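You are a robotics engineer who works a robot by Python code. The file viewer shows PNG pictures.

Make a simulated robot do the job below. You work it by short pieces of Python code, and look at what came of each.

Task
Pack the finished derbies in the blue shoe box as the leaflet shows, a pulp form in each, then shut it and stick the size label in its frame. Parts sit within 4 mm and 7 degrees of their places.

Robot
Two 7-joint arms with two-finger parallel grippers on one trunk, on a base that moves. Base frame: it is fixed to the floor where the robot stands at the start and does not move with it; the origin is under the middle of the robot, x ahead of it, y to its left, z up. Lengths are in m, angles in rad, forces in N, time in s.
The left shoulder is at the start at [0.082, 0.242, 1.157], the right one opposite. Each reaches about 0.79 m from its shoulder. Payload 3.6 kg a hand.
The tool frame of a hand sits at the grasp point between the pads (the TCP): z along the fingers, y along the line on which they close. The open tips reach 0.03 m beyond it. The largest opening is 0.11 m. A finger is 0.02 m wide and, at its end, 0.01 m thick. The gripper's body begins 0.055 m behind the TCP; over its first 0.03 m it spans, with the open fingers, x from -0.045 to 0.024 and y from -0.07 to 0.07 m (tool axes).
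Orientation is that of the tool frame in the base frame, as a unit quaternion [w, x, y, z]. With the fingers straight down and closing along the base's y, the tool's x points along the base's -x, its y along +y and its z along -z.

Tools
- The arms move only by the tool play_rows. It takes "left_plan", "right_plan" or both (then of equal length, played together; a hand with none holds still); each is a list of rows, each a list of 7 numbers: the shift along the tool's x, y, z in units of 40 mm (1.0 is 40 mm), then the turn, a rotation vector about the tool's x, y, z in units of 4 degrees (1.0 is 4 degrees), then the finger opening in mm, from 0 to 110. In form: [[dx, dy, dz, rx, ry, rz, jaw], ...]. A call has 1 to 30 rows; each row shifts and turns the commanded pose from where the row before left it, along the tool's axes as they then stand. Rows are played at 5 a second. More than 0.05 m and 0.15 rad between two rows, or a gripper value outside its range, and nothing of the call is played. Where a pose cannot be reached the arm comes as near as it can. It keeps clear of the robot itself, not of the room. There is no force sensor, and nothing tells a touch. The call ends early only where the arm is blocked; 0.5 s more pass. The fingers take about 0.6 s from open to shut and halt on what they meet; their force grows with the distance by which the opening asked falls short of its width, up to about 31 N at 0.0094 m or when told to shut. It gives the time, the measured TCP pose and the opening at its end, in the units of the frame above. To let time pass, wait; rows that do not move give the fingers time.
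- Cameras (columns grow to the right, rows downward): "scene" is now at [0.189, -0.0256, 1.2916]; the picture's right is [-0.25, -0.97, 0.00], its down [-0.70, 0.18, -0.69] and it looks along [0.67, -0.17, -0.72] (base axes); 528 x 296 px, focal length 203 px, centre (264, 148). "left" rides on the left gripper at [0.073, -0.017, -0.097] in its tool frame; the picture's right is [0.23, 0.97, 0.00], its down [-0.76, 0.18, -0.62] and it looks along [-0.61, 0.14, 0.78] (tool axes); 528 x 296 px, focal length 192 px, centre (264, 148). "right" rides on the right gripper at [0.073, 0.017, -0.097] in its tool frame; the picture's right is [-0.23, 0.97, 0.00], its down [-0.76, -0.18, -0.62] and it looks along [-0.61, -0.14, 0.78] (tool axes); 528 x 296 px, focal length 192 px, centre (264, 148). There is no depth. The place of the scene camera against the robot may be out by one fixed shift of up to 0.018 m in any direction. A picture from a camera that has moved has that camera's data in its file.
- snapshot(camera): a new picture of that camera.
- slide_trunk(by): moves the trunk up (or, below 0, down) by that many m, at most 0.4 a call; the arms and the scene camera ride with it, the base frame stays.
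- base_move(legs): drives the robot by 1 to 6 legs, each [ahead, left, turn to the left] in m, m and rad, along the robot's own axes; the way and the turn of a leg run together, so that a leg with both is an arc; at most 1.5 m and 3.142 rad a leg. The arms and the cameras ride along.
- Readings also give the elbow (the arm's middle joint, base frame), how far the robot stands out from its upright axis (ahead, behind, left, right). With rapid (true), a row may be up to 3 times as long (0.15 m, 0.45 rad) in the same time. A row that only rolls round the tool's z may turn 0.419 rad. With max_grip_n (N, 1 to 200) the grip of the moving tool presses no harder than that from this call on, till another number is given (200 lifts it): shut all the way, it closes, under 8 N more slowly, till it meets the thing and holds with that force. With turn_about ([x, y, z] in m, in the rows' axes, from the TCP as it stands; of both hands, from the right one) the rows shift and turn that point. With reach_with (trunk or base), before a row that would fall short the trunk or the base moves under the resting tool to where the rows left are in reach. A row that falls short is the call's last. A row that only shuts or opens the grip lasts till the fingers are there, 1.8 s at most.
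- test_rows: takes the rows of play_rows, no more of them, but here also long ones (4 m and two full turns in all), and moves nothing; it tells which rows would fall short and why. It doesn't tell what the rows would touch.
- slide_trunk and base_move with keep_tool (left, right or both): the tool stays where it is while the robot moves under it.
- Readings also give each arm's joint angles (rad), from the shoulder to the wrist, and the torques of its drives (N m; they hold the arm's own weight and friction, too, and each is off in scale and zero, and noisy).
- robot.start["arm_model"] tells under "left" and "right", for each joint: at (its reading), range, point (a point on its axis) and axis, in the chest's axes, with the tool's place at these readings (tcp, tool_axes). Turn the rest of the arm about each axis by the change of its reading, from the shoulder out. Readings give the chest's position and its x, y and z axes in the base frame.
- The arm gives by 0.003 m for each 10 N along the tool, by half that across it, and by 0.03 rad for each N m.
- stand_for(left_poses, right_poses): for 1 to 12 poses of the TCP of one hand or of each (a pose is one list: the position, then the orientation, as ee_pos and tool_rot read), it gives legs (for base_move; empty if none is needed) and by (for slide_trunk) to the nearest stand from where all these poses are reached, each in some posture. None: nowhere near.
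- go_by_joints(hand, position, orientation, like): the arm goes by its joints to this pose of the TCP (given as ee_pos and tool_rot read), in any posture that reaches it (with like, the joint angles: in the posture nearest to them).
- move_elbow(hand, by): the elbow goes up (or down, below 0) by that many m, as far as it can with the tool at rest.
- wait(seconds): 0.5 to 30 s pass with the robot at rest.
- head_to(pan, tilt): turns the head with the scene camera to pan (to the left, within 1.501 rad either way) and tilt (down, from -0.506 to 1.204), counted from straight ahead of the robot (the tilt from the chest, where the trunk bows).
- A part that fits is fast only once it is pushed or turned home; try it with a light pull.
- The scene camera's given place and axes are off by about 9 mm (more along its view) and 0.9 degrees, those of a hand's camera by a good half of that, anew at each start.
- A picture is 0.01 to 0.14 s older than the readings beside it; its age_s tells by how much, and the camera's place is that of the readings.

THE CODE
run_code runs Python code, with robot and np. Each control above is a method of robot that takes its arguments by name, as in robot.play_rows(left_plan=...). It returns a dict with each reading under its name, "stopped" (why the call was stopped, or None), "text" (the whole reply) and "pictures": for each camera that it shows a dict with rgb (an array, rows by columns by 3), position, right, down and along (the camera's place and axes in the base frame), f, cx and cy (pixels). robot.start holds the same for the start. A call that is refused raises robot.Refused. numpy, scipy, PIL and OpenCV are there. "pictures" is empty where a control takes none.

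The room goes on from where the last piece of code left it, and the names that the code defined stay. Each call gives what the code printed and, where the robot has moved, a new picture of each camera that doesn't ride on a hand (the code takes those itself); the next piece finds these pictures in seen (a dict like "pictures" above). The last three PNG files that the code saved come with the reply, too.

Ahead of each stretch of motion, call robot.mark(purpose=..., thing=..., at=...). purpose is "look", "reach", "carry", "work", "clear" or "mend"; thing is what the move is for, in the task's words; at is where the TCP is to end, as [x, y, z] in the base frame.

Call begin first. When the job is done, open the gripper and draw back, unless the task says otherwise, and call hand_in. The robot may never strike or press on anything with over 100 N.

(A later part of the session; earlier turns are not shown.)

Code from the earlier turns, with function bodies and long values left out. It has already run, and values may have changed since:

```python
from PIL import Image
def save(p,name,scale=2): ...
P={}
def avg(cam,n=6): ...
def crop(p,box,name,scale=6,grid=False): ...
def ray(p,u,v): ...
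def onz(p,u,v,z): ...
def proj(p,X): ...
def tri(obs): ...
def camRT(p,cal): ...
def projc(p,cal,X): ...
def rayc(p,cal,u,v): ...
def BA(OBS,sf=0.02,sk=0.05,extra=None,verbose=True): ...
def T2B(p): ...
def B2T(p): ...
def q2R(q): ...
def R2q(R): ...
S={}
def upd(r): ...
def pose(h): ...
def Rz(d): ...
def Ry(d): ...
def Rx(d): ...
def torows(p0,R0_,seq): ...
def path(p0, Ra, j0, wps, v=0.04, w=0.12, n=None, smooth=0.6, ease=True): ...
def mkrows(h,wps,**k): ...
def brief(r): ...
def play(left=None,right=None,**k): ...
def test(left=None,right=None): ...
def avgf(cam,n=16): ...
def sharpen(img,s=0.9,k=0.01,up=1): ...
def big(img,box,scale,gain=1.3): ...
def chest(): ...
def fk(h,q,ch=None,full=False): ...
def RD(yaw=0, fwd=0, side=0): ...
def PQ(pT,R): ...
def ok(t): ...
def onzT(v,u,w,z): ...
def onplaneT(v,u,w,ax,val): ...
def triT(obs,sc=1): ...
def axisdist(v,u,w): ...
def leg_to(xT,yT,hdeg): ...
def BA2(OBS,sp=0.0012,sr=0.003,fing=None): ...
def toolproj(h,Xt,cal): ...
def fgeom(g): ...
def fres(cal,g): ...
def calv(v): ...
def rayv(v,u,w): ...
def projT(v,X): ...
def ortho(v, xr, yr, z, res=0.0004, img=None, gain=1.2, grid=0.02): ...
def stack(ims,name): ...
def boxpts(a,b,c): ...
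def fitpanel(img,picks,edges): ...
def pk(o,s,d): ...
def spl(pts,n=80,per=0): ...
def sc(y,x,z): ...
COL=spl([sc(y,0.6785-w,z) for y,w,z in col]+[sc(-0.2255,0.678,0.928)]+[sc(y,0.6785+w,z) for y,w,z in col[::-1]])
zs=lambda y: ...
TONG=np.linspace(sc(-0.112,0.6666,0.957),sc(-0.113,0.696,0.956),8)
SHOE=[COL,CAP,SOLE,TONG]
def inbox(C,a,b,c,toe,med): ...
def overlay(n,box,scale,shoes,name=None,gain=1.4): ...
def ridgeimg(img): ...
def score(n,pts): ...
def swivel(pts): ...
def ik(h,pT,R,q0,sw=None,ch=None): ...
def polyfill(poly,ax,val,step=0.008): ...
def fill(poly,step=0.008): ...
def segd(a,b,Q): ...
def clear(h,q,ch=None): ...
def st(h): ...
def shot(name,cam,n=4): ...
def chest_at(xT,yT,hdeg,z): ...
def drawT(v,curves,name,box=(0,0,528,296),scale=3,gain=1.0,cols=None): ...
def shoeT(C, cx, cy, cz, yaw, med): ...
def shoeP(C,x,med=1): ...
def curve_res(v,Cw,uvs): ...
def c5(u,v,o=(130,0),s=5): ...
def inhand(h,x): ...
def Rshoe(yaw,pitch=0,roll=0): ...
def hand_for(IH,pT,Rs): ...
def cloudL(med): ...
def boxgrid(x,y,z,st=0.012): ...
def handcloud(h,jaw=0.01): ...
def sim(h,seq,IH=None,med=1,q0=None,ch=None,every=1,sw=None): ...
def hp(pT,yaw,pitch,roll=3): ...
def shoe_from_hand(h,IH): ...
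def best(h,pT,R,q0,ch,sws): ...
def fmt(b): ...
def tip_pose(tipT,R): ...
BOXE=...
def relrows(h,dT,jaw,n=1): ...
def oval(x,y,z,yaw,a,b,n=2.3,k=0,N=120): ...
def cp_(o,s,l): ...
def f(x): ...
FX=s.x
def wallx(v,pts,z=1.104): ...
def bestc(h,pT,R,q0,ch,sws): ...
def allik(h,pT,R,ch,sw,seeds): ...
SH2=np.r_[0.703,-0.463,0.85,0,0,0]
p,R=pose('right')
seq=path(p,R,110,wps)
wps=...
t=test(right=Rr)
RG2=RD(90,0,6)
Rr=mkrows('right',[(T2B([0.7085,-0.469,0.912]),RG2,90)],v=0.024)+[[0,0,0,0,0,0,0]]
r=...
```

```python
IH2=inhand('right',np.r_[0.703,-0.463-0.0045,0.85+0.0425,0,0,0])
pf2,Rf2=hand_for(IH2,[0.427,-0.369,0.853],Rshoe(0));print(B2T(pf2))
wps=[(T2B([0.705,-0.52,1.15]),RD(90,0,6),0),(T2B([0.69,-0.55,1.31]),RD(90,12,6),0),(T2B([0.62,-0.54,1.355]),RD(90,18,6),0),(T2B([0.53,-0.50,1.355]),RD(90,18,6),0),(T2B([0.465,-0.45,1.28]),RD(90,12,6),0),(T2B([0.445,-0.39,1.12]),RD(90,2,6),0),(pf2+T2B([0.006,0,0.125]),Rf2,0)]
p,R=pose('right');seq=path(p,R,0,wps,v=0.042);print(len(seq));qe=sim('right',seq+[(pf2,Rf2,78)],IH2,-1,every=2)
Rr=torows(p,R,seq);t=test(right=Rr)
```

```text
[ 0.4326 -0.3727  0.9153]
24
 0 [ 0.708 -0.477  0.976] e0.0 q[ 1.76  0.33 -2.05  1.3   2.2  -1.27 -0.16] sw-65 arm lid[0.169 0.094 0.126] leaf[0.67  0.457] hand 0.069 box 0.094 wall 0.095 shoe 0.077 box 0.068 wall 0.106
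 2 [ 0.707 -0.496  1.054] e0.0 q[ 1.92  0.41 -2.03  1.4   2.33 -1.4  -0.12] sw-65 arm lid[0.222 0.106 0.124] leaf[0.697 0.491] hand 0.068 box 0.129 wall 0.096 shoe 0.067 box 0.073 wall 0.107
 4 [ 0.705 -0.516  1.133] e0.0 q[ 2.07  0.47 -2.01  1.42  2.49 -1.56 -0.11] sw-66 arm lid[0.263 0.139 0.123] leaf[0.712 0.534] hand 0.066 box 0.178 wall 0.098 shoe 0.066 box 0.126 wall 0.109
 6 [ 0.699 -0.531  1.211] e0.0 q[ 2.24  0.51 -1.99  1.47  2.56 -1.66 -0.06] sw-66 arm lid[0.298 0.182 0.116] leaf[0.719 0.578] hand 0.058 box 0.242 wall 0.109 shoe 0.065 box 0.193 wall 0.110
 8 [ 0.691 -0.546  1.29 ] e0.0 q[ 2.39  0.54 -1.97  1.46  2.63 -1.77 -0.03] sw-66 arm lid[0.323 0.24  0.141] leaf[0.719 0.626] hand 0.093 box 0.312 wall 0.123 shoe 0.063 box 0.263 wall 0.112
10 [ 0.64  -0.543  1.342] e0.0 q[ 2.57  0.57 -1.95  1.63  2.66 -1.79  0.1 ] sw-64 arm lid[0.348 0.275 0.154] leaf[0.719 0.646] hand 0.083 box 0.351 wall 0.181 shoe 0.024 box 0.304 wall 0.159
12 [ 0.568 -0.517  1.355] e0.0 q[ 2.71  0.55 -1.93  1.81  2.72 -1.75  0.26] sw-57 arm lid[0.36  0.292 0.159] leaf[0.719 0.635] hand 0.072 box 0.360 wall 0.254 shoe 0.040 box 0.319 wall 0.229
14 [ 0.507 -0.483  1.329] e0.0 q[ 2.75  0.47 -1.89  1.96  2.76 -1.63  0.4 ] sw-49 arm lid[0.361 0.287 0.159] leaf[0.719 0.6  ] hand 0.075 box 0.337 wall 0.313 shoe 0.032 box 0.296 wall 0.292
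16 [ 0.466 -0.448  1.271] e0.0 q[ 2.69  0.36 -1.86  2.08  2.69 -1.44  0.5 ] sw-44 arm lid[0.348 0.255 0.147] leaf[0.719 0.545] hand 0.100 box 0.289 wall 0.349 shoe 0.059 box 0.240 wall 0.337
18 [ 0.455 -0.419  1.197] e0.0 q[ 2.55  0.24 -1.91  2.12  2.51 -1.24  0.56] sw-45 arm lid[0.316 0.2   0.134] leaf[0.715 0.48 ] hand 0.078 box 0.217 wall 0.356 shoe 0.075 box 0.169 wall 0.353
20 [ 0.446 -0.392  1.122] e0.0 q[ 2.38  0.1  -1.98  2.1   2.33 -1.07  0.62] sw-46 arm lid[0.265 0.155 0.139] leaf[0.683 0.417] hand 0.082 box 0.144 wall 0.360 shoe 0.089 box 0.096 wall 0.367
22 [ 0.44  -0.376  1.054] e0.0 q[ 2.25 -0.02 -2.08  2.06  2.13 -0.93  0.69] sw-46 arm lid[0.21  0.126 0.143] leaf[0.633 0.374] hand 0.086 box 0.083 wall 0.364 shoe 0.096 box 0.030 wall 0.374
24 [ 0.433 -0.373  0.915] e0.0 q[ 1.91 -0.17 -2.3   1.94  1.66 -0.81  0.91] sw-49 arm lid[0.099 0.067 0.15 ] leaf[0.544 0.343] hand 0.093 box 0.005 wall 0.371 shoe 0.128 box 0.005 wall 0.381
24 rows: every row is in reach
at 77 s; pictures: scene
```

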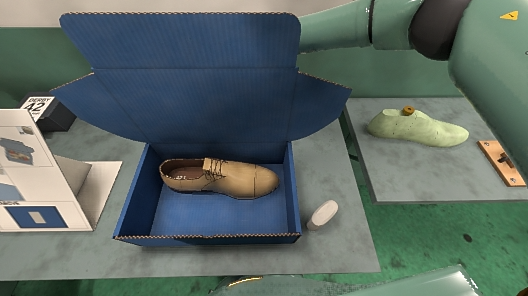

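```python
wps=[(T2B([0.705,-0.52,1.15]),RD(90,0,6),0),(T2B([0.695,-0.55,1.33]),RD(90,12,6),0),(T2B([0.62,-0.54,1.368]),RD(90,18,6),0),(T2B([0.53,-0.50,1.362]),RD(90,18,6),0),(T2B([0.47,-0.45,1.28]),RD(90,12,6),0),(T2B([0.45,-0.39,1.12]),RD(90,2,6),0),(pf2+T2B([0.006,0,0.125]),Rf2,0)]
Rr=mkrows('right',wps,v=0.038);t=test(right=Rr)
if ok(t):
    r=play(right=Rr);st('right')
    shot('r25','right',6);shot('s25','scene',8)
    x=shoe_from_hand('right',IH2);print(x)
    drawT('s25',[shoeP(C,x,-1) for C in SHOE]+BOXE,'a.png',(60,90,380,290),5)
    drawT('r25',[shoeP(C,x,-1) for C in SHOE]+BOXE,'b.png')
```

```text
27 rows: every row is in reach
t 82.6 stopped None
left T [0.2982 0.0204 1.2246] open 0.0302 q [1.016, 2.302, -0.63, 2.288, 2.637, -1.712, -1.908] elbT [-0.0213 -0.0056  1.3903]
right T [ 0.4385 -0.3753  1.0416] open 0.0773 q [2.056, 0.052, -1.96, 2.058, 2.04, -1.159, 0.822] elbT [ 0.5283 -0.6348  1.3637]
["right joints allow a turn about the tool's z of: [3.142, -4.189]"]
right swivel -60 ({'lid': array([0.169, 0.096, 0.144]), 'leaf': array([0.621, 0.369, 0.329])}, array([ 0.532, -0.634,  1.363]))
[ 0.4325 -0.3715  0.9793  0.002   0.0068  0.0032]
at 83 s; pictures: scene, a.png, b.png
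```

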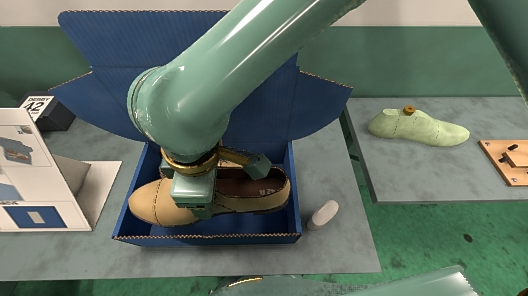

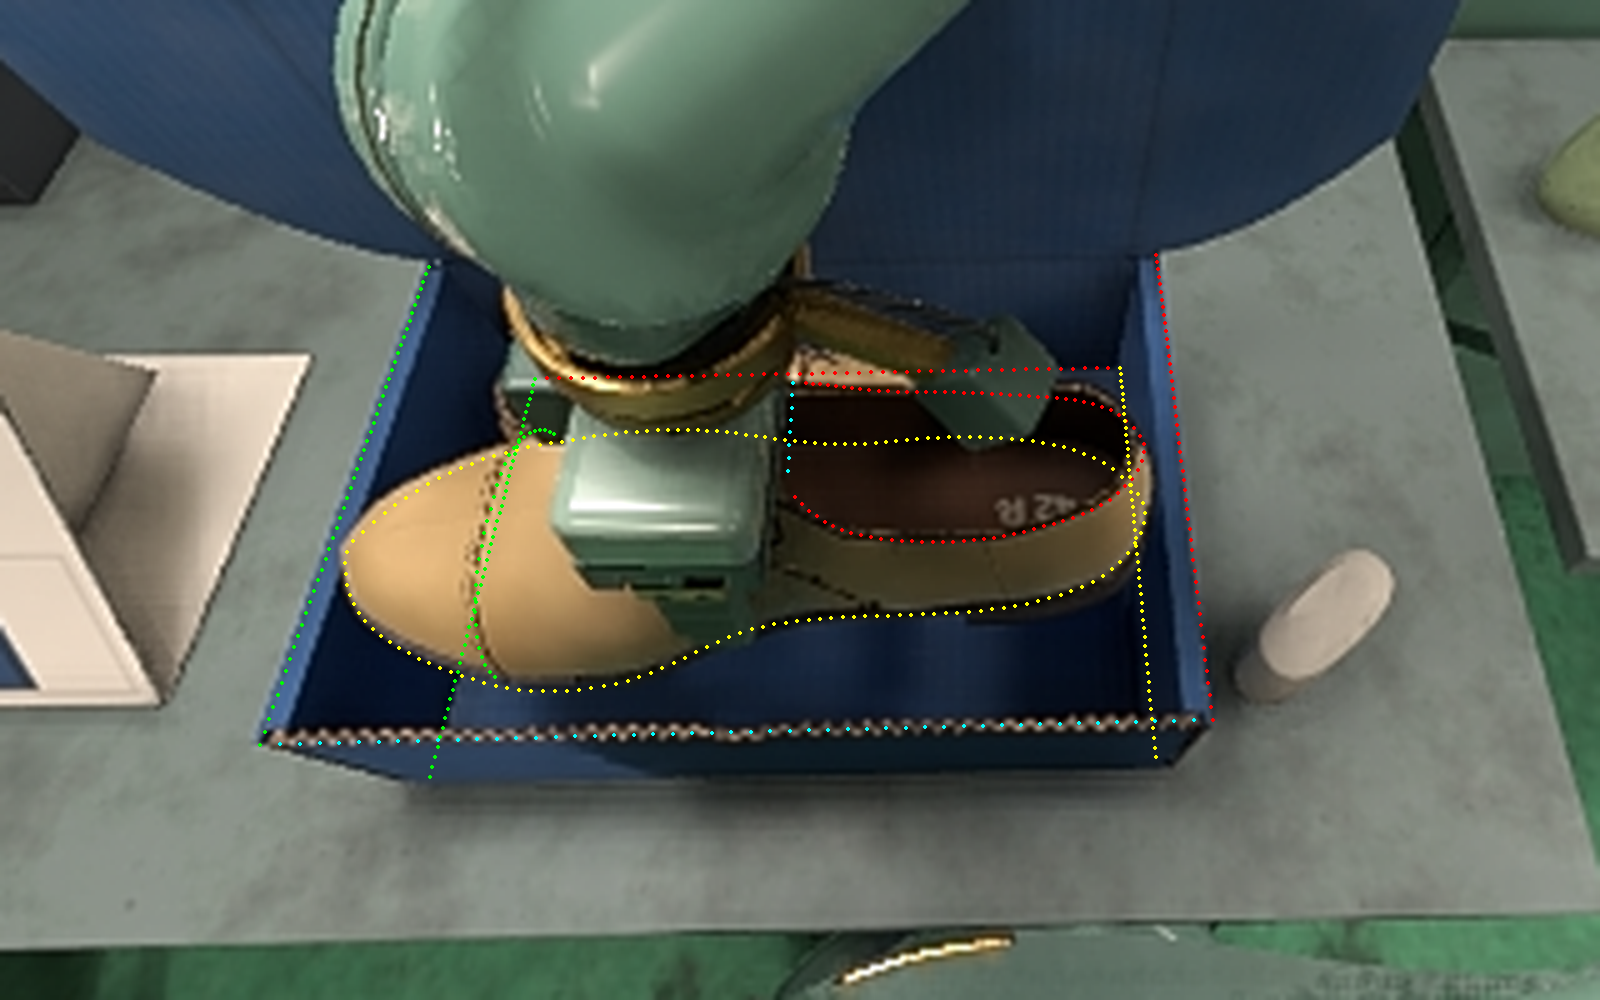

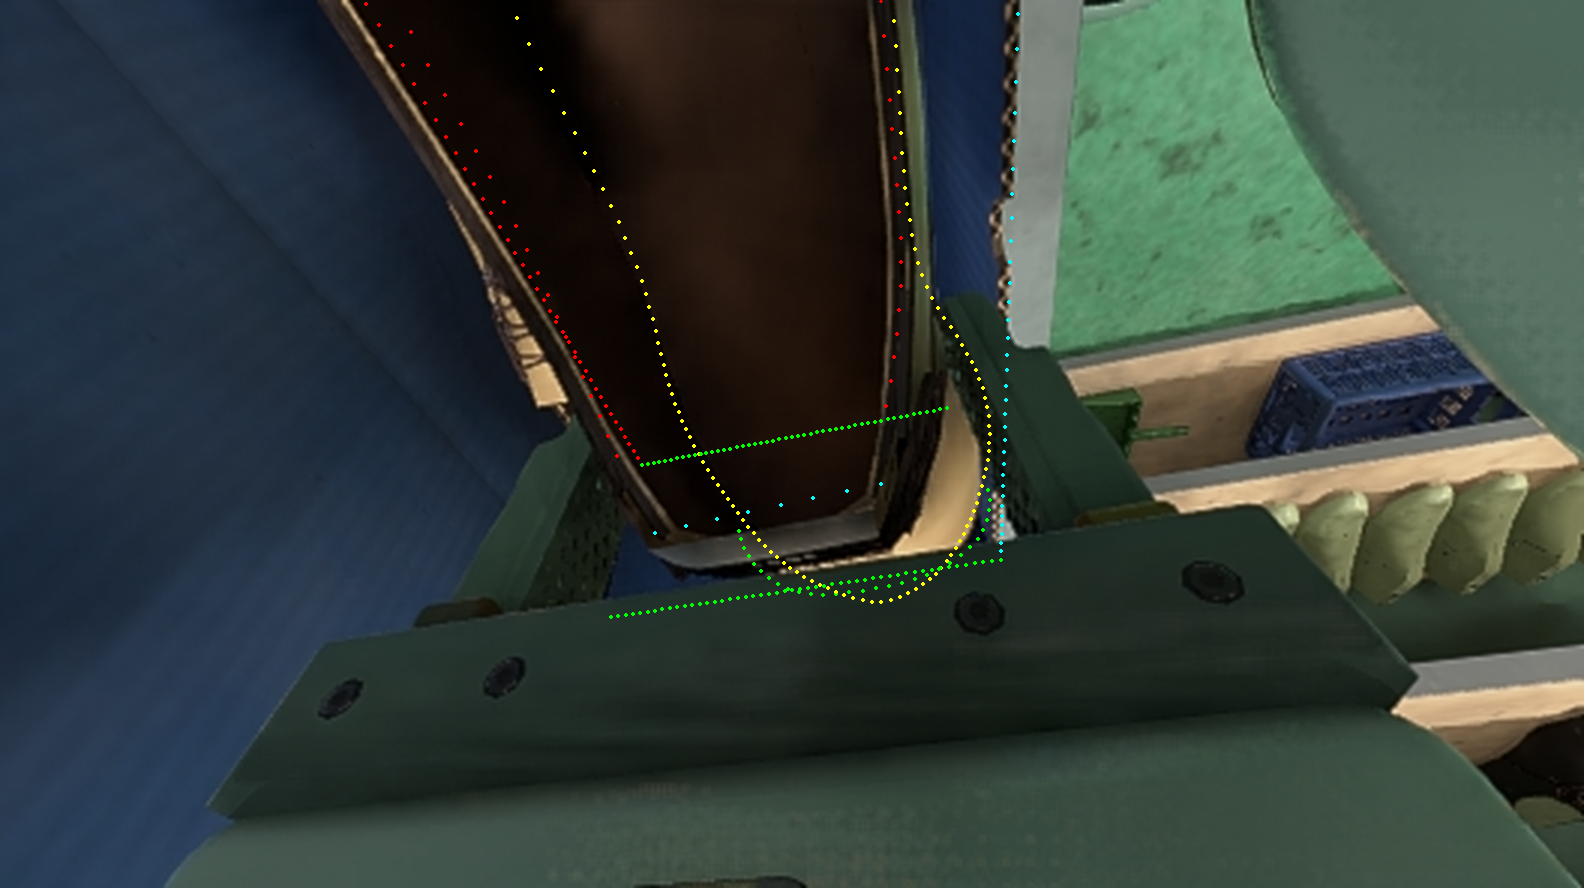

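```python
p,R=pose('right')
Rr=mkrows('right',[(p+T2B([-0.005,0.0015,-0.06]),R,0),(p+T2B([-0.0055,0.0015,-0.123]),R,0)],v=0.024)
r=play(right=Rr);st('right')
shot('r26','right',6);shot('s26','scene',8)
x=shoe_from_hand('right',IH2);print(x)
x=np.r_[0.427,-0.370,0.853,0,0,0]
drawT('s26',[shoeP(C,x,-1) for C in SHOE]+BOXE,'a.png',(100,130,320,260),7)
drawT('r26',[shoeP(C,x,-1) for C in SHOE]+BOXE,'b.png')
```

```text
t 84.3 stopped None
left T [0.2982 0.0204 1.2245] open 0.0302 q [1.016, 2.302, -0.63, 2.288, 2.637, -1.712, -1.908] elbT [-0.0213 -0.0056  1.3903]
right T [ 0.4325 -0.373   0.9201] open 0.0773 q [1.784, -0.051, -2.164, 1.948, 1.662, -1.035, 0.922] elbT [ 0.5414 -0.6053  1.2773]
["right joints allow a turn about the tool's z of: [2.094, -3.84]"]
right swivel -62 ({'lid': array([0.09 , 0.055, 0.149]), 'leaf': array([0.56 , 0.343, 0.315])}, array([ 0.543, -0.602,  1.274]))
[ 0.4265 -0.3691  0.8578  0.002   0.0068  0.0032]
at 84 s; pictures: scene, a.png, b.png
```

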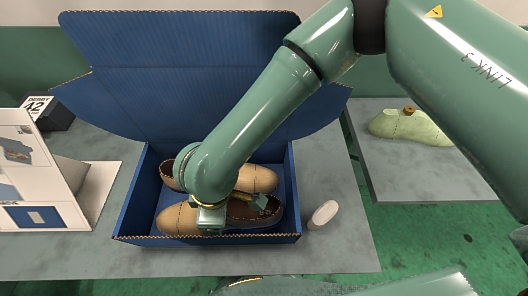

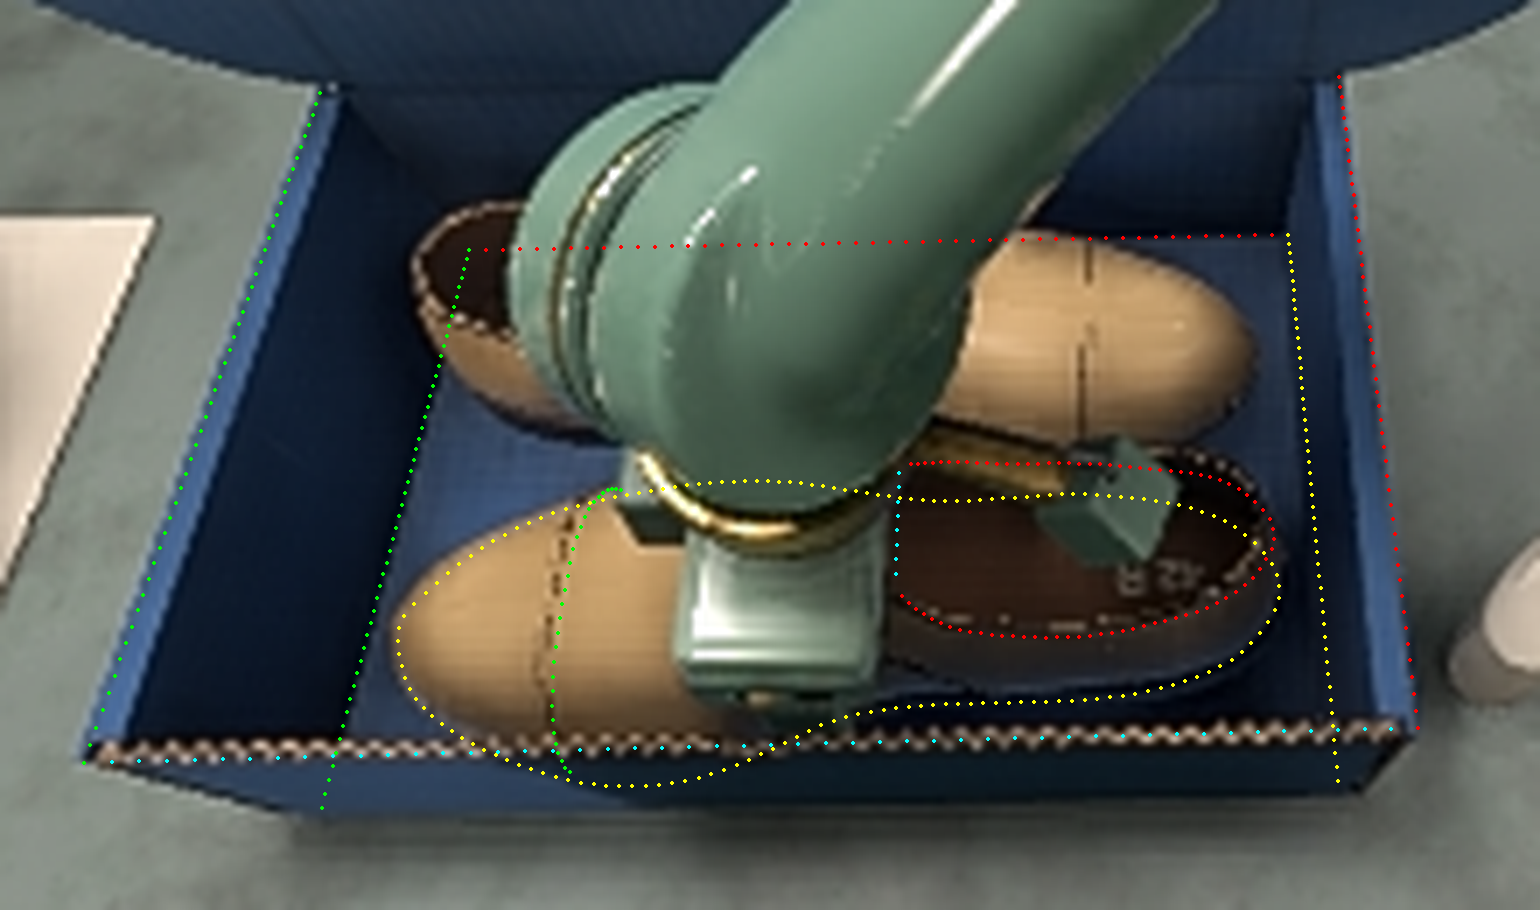

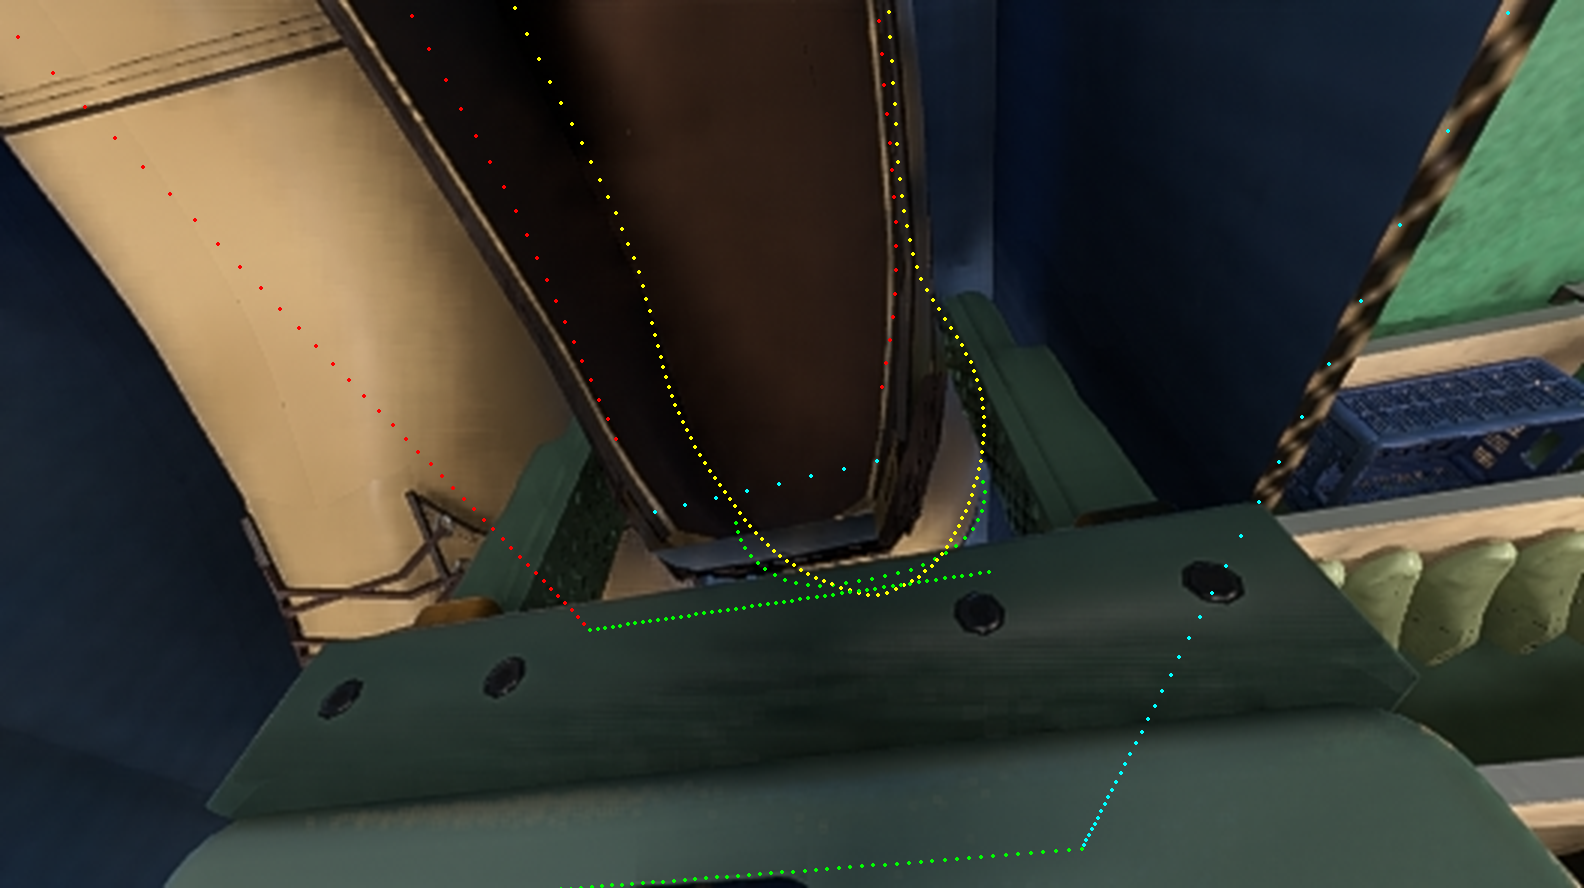

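```python
Rr=relrows('right',[-0.0005,0,-0.0055],0,2)+[[0,0,0,0,0,0,0]]
r=play(right=Rr)
robot.mark(purpose='clear',thing='right derby',at=list(T2B([0.45,-0.40,1.07])))
p,R=pose('right')
Rr=[[0,0,0,0,0,0,85]]+torows(p,R,path(p,R,85,[(p+T2B([0.001,-0.003,0.07]),R,85),(T2B([0.455,-0.42,1.09]),RD(90,0,6),85)],v=0.035))
r=play(right=Rr);st('right')
shot('r27','right',6);shot('s27','scene',8)
x=np.r_[0.427,-0.370,0.853,0,0,0];x1=np.r_[0.526,-0.3685,0.853,0,0,np.pi]
drawT('s27',[shoeP(C,x,-1) for C in SHOE]+[shoeP(C,x1,1) for C in SHOE]+BOXE,'a.png',(100,130,320,260),7)
drawT('r27',[shoeP(C,x,-1) for C in SHOE]+[shoeP(C,x1,1) for C in SHOE]+BOXE,'b.png',(100,0,420,200),5,1.3)
RF2=RD(87,10)
wps=[(T2B([0.49,-0.56,1.19]),RD(90,0,3),75),(T2B([0.57,-0.69,1.19]),RD(90,5),65),(T2B([0.70,-0.68,1.13]),RD(88,10),56),(T2B([0.794,-0.62,1.0]),RF2,54)]
p,R=pose('right');seq=path(p,R,85,wps);qe=sim('right',seq+[(T2B([0.806,-0.616,0.93]),RF2,54)],every=2)
```

```text
t 85.0 stopped None
left T [0.2978 0.0205 1.2245] open 0.0302 q [1.016, 2.3, -0.63, 2.288, 2.635, -1.712, -1.908] elbT [-0.0213 -0.0056  1.3903]
right T [ 0.4311 -0.3726  0.9156] open 0.0773 q [1.777, -0.054, -2.171, 1.948, 1.644, -1.033, 0.932] elbT [ 0.5423 -0.6035  1.2719]
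["right joints allow a turn about the tool's z of: [2.094, -3.84]"]
t 87.3 stopped None
left T [0.298  0.0202 1.2246] open 0.0302 q [1.016, 2.3, -0.63, 2.288, 2.637, -1.712, -1.908] elbT [-0.0213 -0.0056  1.3903]
right T [ 0.4555 -0.4208  1.0903] open 0.085 q [2.168, 0.246, -1.932, 2.166, 2.171, -1.211, 0.717] elbT [ 0.524  -0.6952  1.3934]
["right joints allow a turn about the tool's z of: [3.142, -4.538]"]
right swivel -60 ({'lid': array([0.234, 0.116, 0.126]), 'leaf': array([0.685, 0.422, 0.375])}, array([ 0.524, -0.696,  1.394]))
 0 [ 0.46  -0.438  1.102] e0.0 q[ 2.2   0.31 -1.93  2.2   2.22 -1.24  0.69] sw-60 arm lid[0.254 0.122 0.122] leaf[0.699 0.441] hand 0.064 box 0.114 wall 0.342
 2 [ 0.475 -0.499  1.146] e0.0 q[ 2.31  0.54 -1.92  2.28  2.4  -1.39  0.56] sw-62 arm lid[0.312 0.135 0.107] leaf[0.718 0.508] hand 0.050 box 0.156 wall 0.328
 4 [ 0.493 -0.561  1.186] e0.0 q[ 2.43  0.76 -1.94  2.28  2.58 -1.59  0.44] sw-67 arm lid[0.339 0.163 0.096] leaf[0.718 0.574] hand 0.036 box 0.194 wall 0.310
 6 [ 0.531 -0.626  1.19 ] e0.0 q[ 2.46  0.96 -2.01  2.25  2.56 -1.76  0.32] sw-74 arm lid[0.349 0.183 0.114] leaf[0.718 0.627] hand 0.025 box 0.207 wall 0.275
 8 [ 0.574 -0.684  1.187] e0.0 q[ 2.45  1.1  -2.06  2.15  2.5  -1.88  0.18] sw-80 arm lid[0.353 0.209 0.126] leaf[0.718 0.672] hand 0.057 box 0.229 wall 0.234
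10 [ 0.642 -0.684  1.157] e0.0 q[ 2.28  1.02 -2.04  1.96  2.31 -1.75  0.03] sw-78 arm lid[0.339 0.192 0.111] leaf[0.718 0.663] hand 0.044 box 0.205 wall 0.169
12 [ 0.707 -0.675  1.119] e0.0 q[ 2.11  0.91 -2.01  1.73  2.16 -1.61 -0.1 ] sw-75 arm lid[0.315 0.185 0.13 ] leaf[0.718 0.649] hand 0.071 box 0.192 wall 0.107
14 [ 0.75  -0.648  1.061] e0.0 q[ 1.93  0.76 -2.    1.52  2.06 -1.47 -0.19] sw-72 arm lid[0.275 0.175 0.154] leaf[0.718 0.618] hand 0.096 box 0.175 wall 0.064
16 [ 0.787 -0.625  1.01 ] e0.0 q[ 1.78  0.61 -1.97  1.27  2.02 -1.37 -0.29] sw-70 arm lid[0.224 0.154 0.18 ] leaf[0.715 0.597] hand 0.129 box 0.175 wall 0.026
18 [ 0.806 -0.616  0.93 ] e0.0 q[ 1.6   0.48 -1.96  1.02  1.96 -1.23 -0.43] sw-69 arm lid[0.163 0.118 0.191] leaf[0.695 0.59 ] hand 0.149 box 0.164 wall 0.007
at 87 s; pictures: scene, a.png, b.png
```

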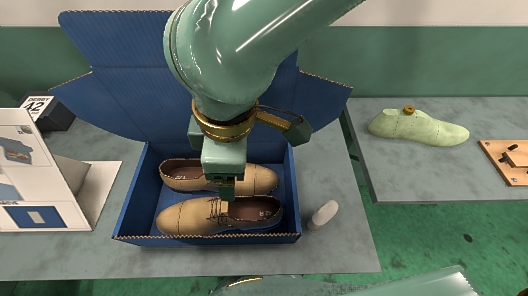

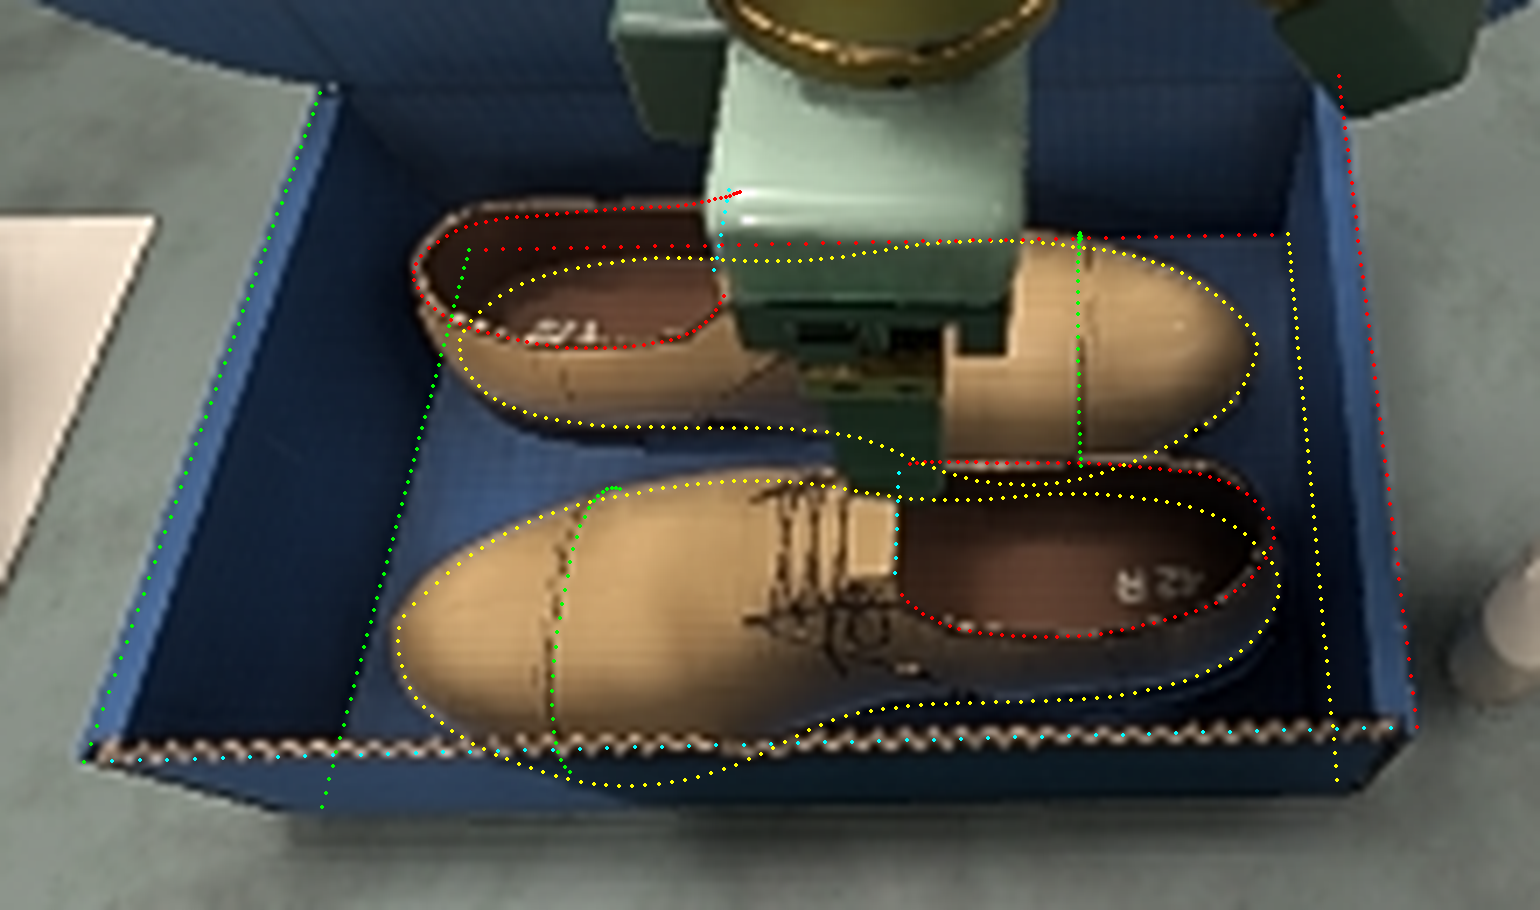

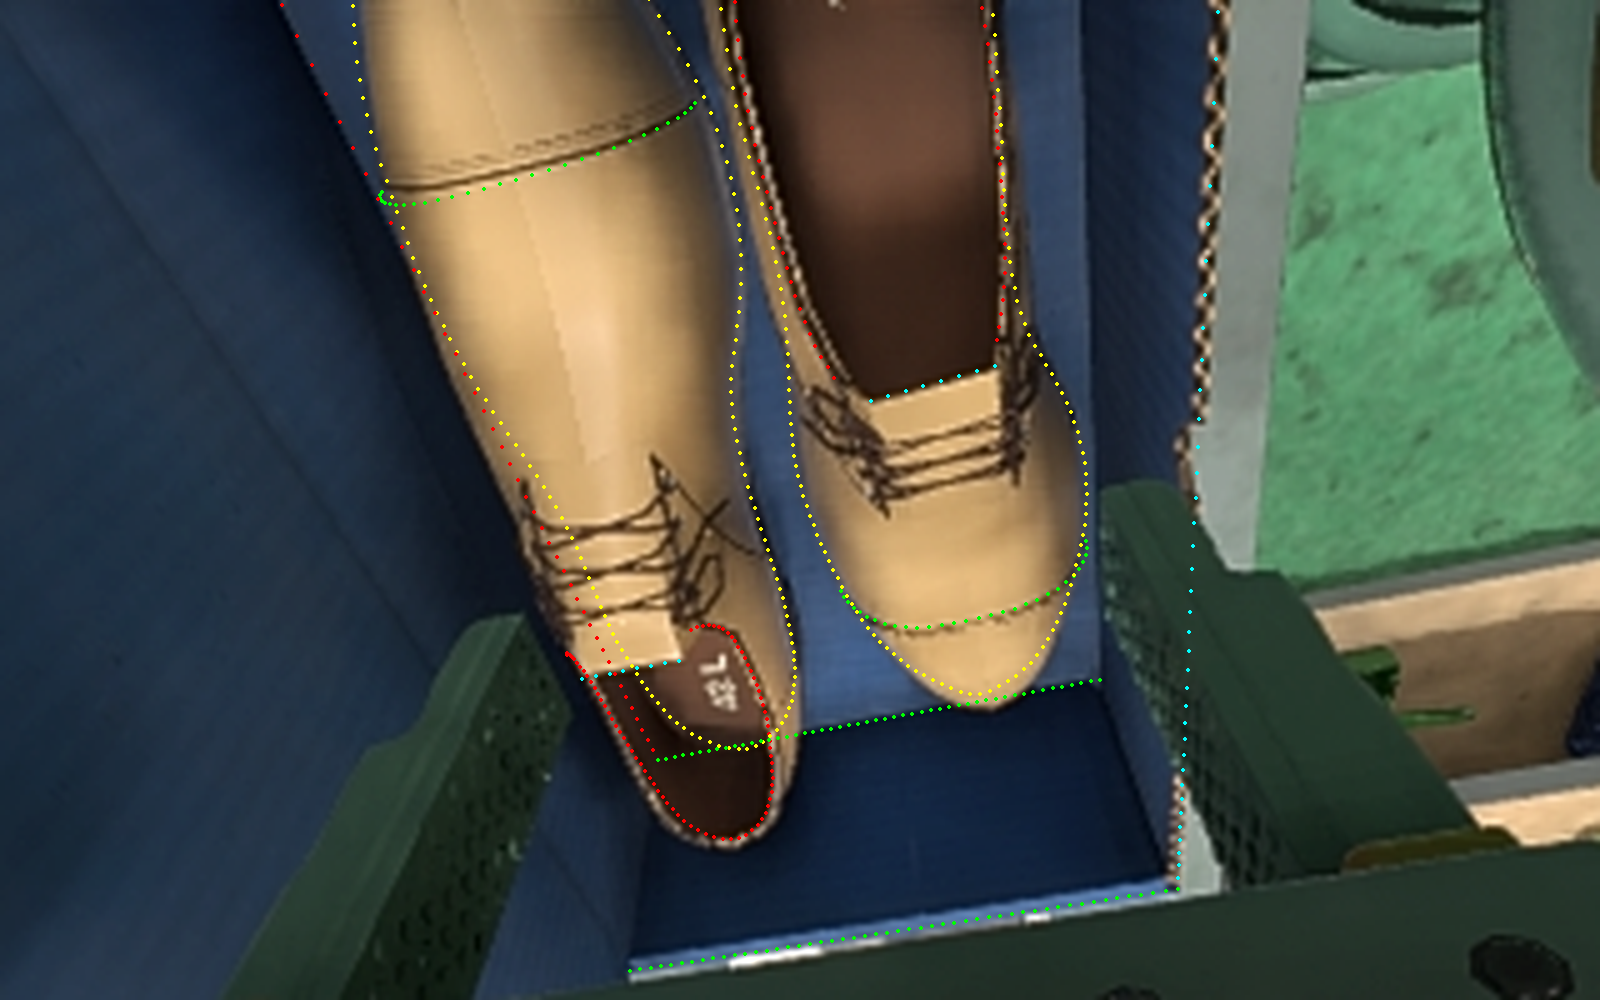

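```python
robot.mark(purpose='reach',thing='pulp form',at=list(T2B([0.806,-0.616,0.93])))
wps=[(T2B([0.485,-0.56,1.20]),RD(90,0,3),75),(T2B([0.565,-0.69,1.205]),RD(90,5),65),(T2B([0.70,-0.68,1.14]),RD(88,10),56),(T2B([0.794,-0.62,0.99]),RF2,54)]
Rr=mkrows('right',wps);t=test(right=Rr)
if ok(t):
    r=play(right=Rr);st('right')
    shot('r28','right',8)
    drawT('r28',[oval(FX[7],FX[8],FX[2],FX[9],FX[4],FX[5],FX[6]),oval(FX[7],FX[8],0.85,FX[9],FX[10],FX[11],FX[6])],'a.png',(140,0,380,200),6,1.3)
```

```text
19 rows: every row is in reach
t 91.6 stopped None
left T [0.2979 0.0201 1.2248] open 0.0302 q [1.019, 2.299, -0.632, 2.288, 2.635, -1.714, -1.904] elbT [-0.0233 -0.0067  1.391 ]
right T [ 0.7948 -0.6228  0.9865] open 0.0542 q [1.733, 0.56, -1.986, 1.19, 2.019, -1.33, -0.34] elbT [ 0.5421 -0.7906  1.2617]
["right joints allow a turn about the tool's z of: [3.491, -2.793]"]
right swivel -70 ({'lid': array([0.205, 0.144, 0.184]), 'leaf': array([0.71 , 0.593, 0.592])}, array([ 0.543, -0.788,  1.261]))
at 92 s; pictures: scene, a.png
```

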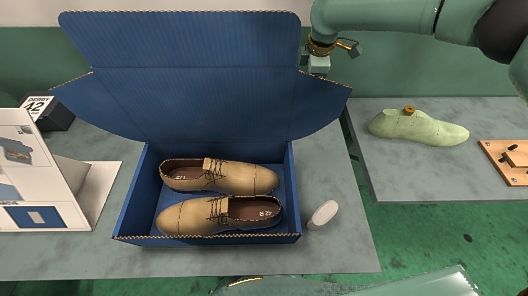

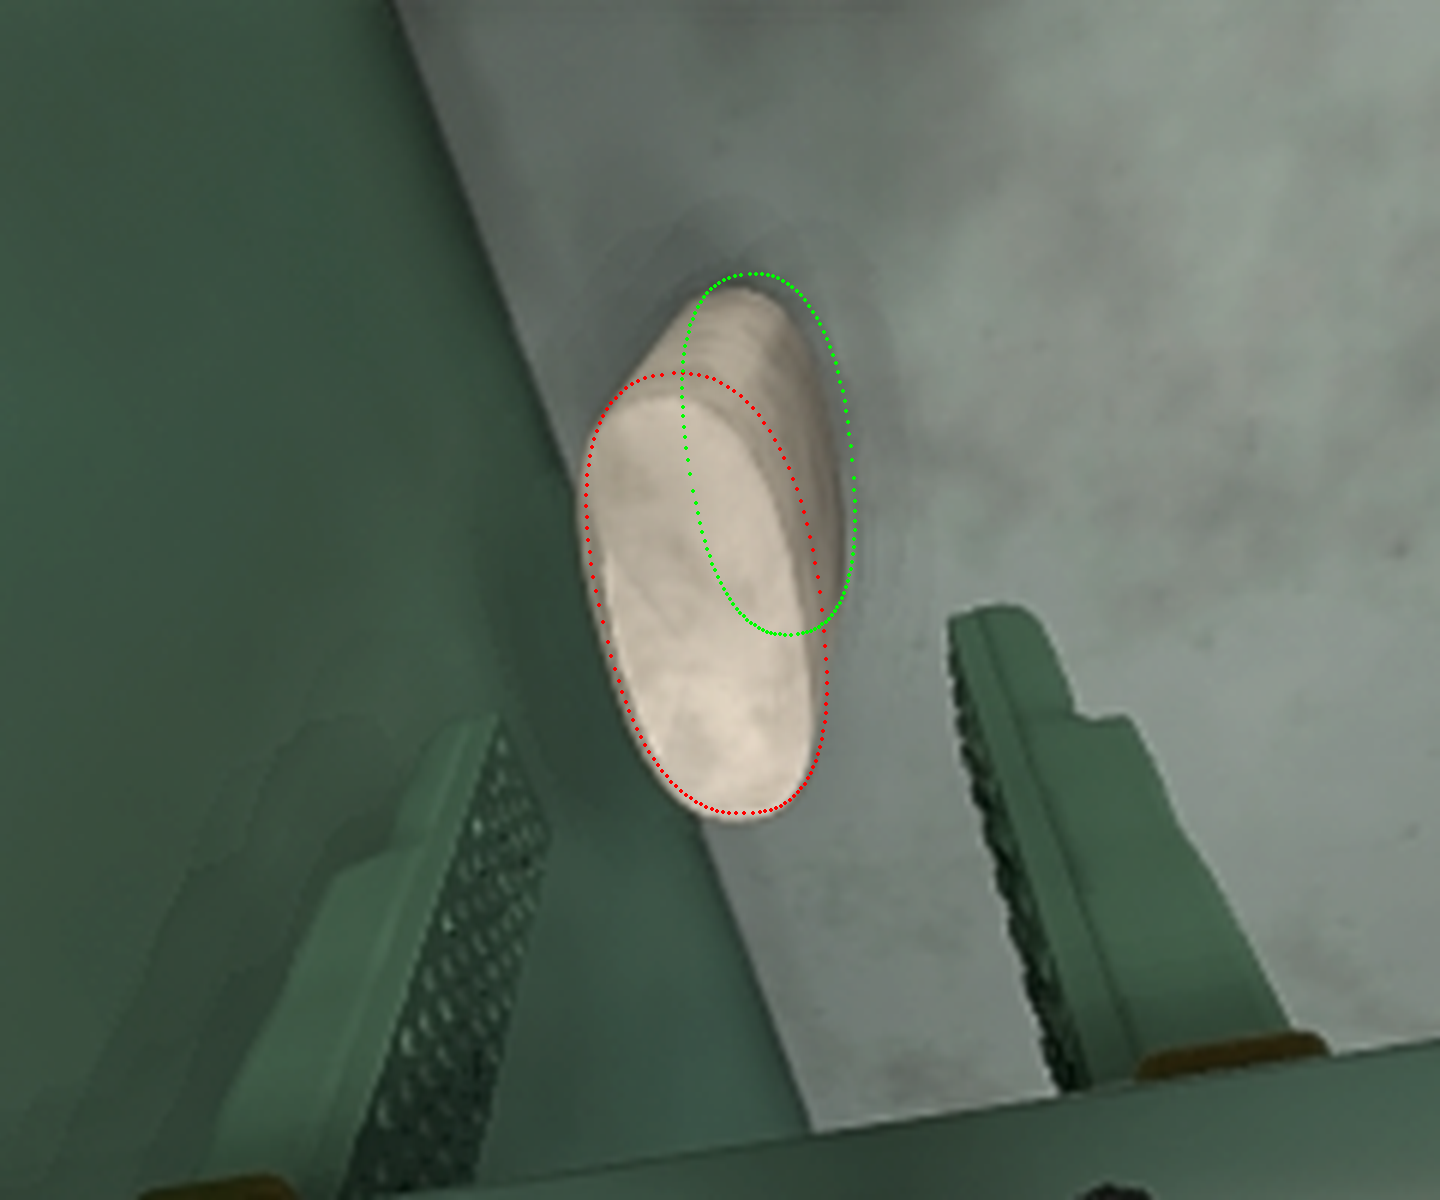

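```python
p,R=pose('right')
Rr=mkrows('right',[(T2B([0.8075,-0.6145,0.9268]),RF2,50)],v=0.018)+[[0,0,0,0,0,0,0]]
r=play(right=Rr,max_grip_n=14);st('right')
shot('r29','right',6)
robot.mark(purpose='carry',thing='pulp form',at=list(T2B([0.4325,-0.4675,0.955])))
if 0.028<S['right_opening']<0.042:
    r=play(right=mkrows('right',[(T2B([0.795,-0.618,0.99]),RF2,0)],v=0.022))
    shot('r30','right',6)
    stack([Image.fromarray(P[k]['rgb']).crop((140,0,380,200)).resize((960,800),Image.LANCZOS) for k in('r29','r30')],'a.png')
```

```text
t 94.4 stopped None
left T [0.298  0.0202 1.2246] open 0.0302 q [1.019, 2.299, -0.632, 2.288, 2.635, -1.714, -1.904] elbT [-0.0233 -0.0067  1.391 ]
right T [ 0.8064 -0.6111  0.9279] open 0.032 q [1.587, 0.471, -1.955, 1.011, 1.95, -1.23, -0.422] elbT [ 0.5509 -0.7609  1.2202]
["right joints allow a turn about the tool's z of: [3.665, -2.618]"]
right swivel -70 ({'lid': array([0.159, 0.115, 0.191]), 'leaf': array([0.693, 0.585, 0.585])}, array([ 0.549, -0.761,  1.221]))
t 95.7 stopped None
left T [0.298  0.0201 1.2247] open 0.0302 q [1.018, 2.299, -0.632, 2.288, 2.635, -1.714, -1.904] elbT [-0.0233 -0.0067  1.391 ]
right T [ 0.7952 -0.6193  0.989 ] open 0.0317 q [1.716, 0.569, -1.943, 1.199, 1.988, -1.353, -0.316] elbT [ 0.5412 -0.7926  1.2585]
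["right joints allow a turn about the tool's z of: [3.491, -2.793]"]
at 96 s; pictures: scene, a.png
```

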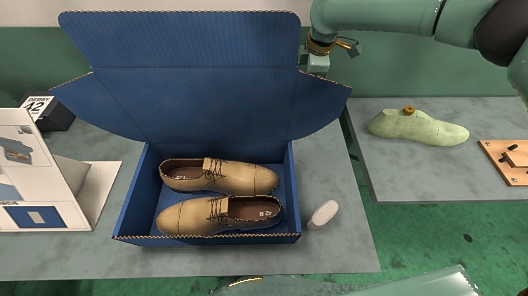

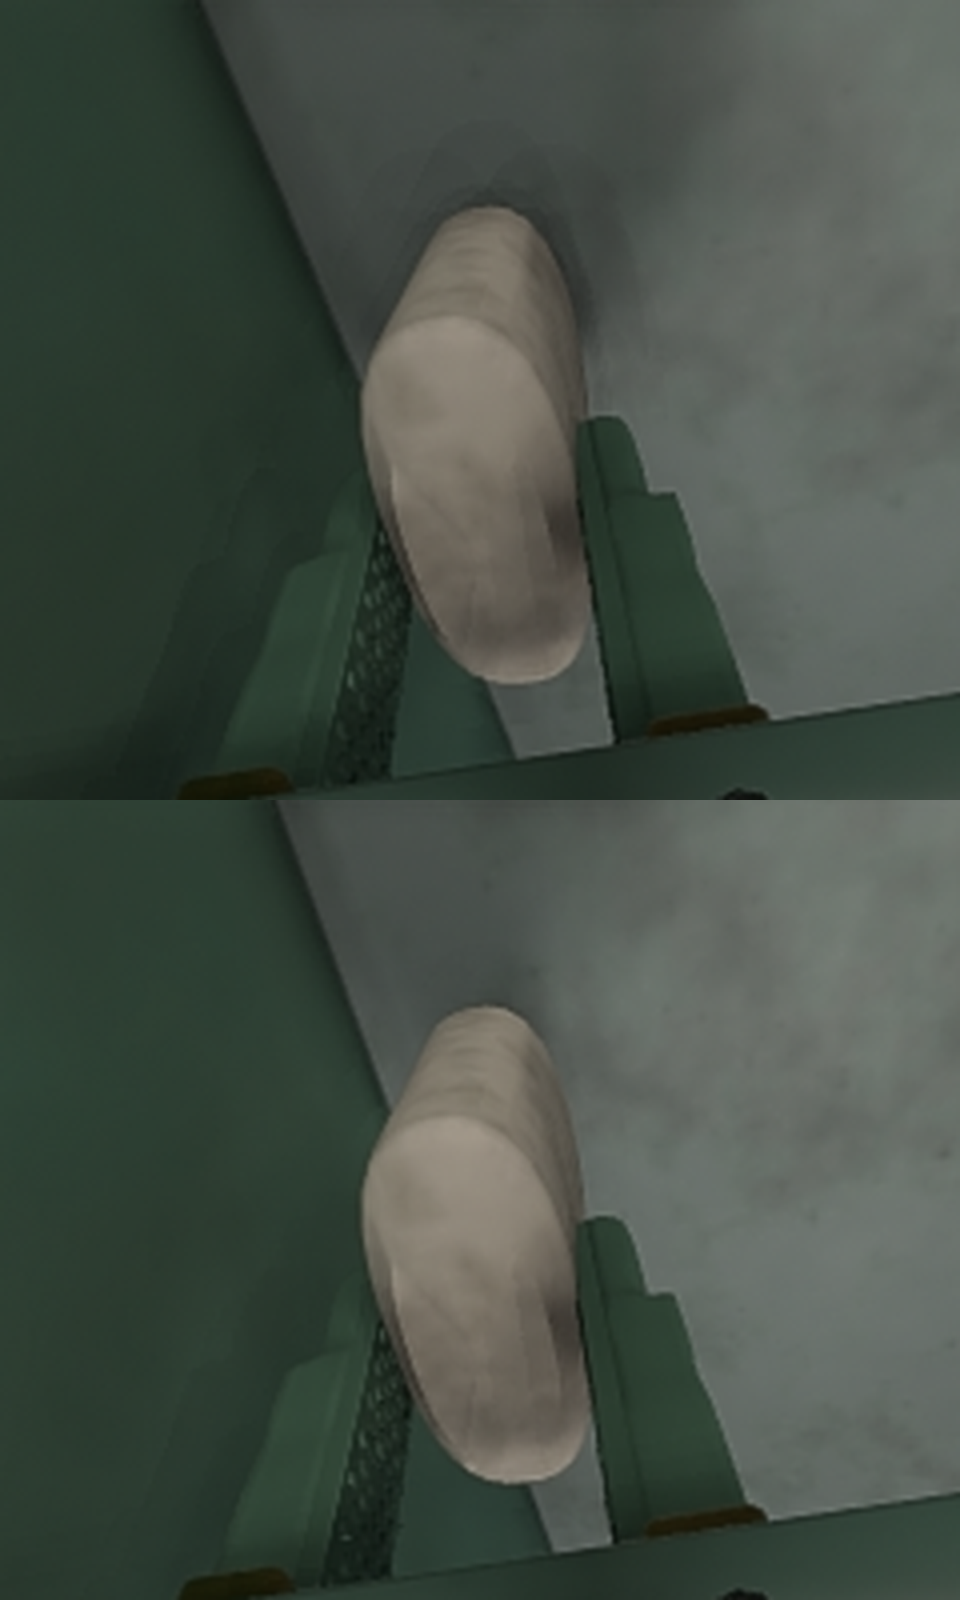

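```python
RP=RD(90,0)
wps=[(T2B([0.70,-0.69,1.15]),RD(88,8),0),(T2B([0.565,-0.70,1.215]),RD(90,5),0),(T2B([0.48,-0.57,1.18]),RD(90,0),0),(T2B([0.437,-0.475,1.08]),RP,0),(T2B([0.4325,-0.4675,1.02]),RP,0)]
p,R=pose('right');seq=path(p,R,0,wps);qe=sim('right',seq+[(T2B([0.4325,-0.4675,0.955]),RP,32)],every=3)
Rr=torows(p,R,seq);t=test(right=Rr)
if ok(t):
    r=play(right=Rr);st('right')
    shot('r31','right',8);shot('s31','scene',8)
    SHF=np.r_[0.4275,-0.370,0.853,0,0,0];SHB=np.r_[0.527,-0.3685,0.853,0,0,np.pi]
    p,R=pose('right');pT=B2T(p)
    FO_=[oval(pT[0],pT[1],pT[2]-0.015,90,0.0365,0.0168,2.4),oval(pT[0],pT[1],pT[2]-0.077,90,0.035,0.016,2.4)]
    drawT('r31',FO_+[shoeP(COL,SHF,-1),shoeP(TONG,SHF,-1)],'a.png',(140,0,380,200),6,1.3)
    drawT('s31',FO_+[shoeP(COL,SHF,-1),shoeP(TONG,SHF,-1)],'b.png',(200,160,310,250),12,1.3)
```

```text
0 [ 0.785 -0.627  1.006] e0.0 q[ 1.76  0.62 -1.95  1.28  2.01 -1.38 -0.29] sw-72 arm lid[0.223 0.152 0.178] leaf[0.715 0.598] hand 0.129 box 0.172 wall 0.028
 3 [ 0.73  -0.667  1.098] e0.0 q[ 2.01  0.84 -1.97  1.6   2.15 -1.59 -0.16] sw-75 arm lid[0.297 0.19  0.146] leaf[0.718 0.642] hand 0.088 box 0.209 wall 0.081
 6 [ 0.654 -0.693  1.172] e0.0 q[ 2.27  1.02 -2.    1.88  2.37 -1.82 -0.  ] sw-79 arm lid[0.339 0.211 0.133] leaf[0.718 0.679] hand 0.082 box 0.234 wall 0.156
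 9 [ 0.557 -0.686  1.211] e0.0 q[ 2.52  1.11 -2.03  2.17  2.61 -1.96  0.24] sw-82 arm lid[0.356 0.229 0.152] leaf[0.718 0.684] hand 0.068 box 0.253 wall 0.251
12 [ 0.495 -0.593  1.186] e0.0 q[ 2.45  0.84 -1.96  2.32  2.6  -1.69  0.45] sw-69 arm lid[0.344 0.172 0.109] leaf[0.718 0.594] hand 0.052 box 0.197 wall 0.309
15 [ 0.454 -0.513  1.12 ] e0.0 q[ 2.27  0.51 -1.93  2.36  2.34 -1.41  0.68] sw-62 arm lid[0.302 0.139 0.128] leaf[0.718 0.5  ] hand 0.071 box 0.128 wall 0.349
18 [ 0.433 -0.469  1.033] e0.0 q[ 2.06  0.27 -2.02  2.31  1.99 -1.26  0.89] sw-61 arm lid[0.215 0.107 0.148] leaf[0.678 0.437] hand 0.092 box 0.065 wall 0.370
20 [ 0.432 -0.467  0.955] e0.0 q[ 1.85  0.21 -2.14  2.24  1.71 -1.22  0.97] sw-64 arm lid[0.166 0.084 0.149] leaf[0.643 0.421] hand 0.093 box 0.035 wall 0.370
20 rows: every row is in reach
t 100.2 stopped None
left T [0.2979 0.0203 1.2247] open 0.0302 q [1.018, 2.3, -0.628, 2.286, 2.641, -1.717, -1.906] elbT [-0.0211 -0.0061  1.3878]
right T [ 0.4353 -0.4645  1.0198] open 0.0313 q [2.058, 0.225, -2.068, 2.293, 1.941, -1.204, 0.902] elbT [ 0.5411 -0.6898  1.3588]
["right joints allow a turn about the tool's z of: [0.873, -4.189]"]
right swivel -59 ({'lid': array([0.204, 0.103, 0.15 ]), 'leaf': array([0.668, 0.43 , 0.409])}, array([ 0.538, -0.689,  1.359]))
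at 100 s; pictures: scene, a.png, b.png
```

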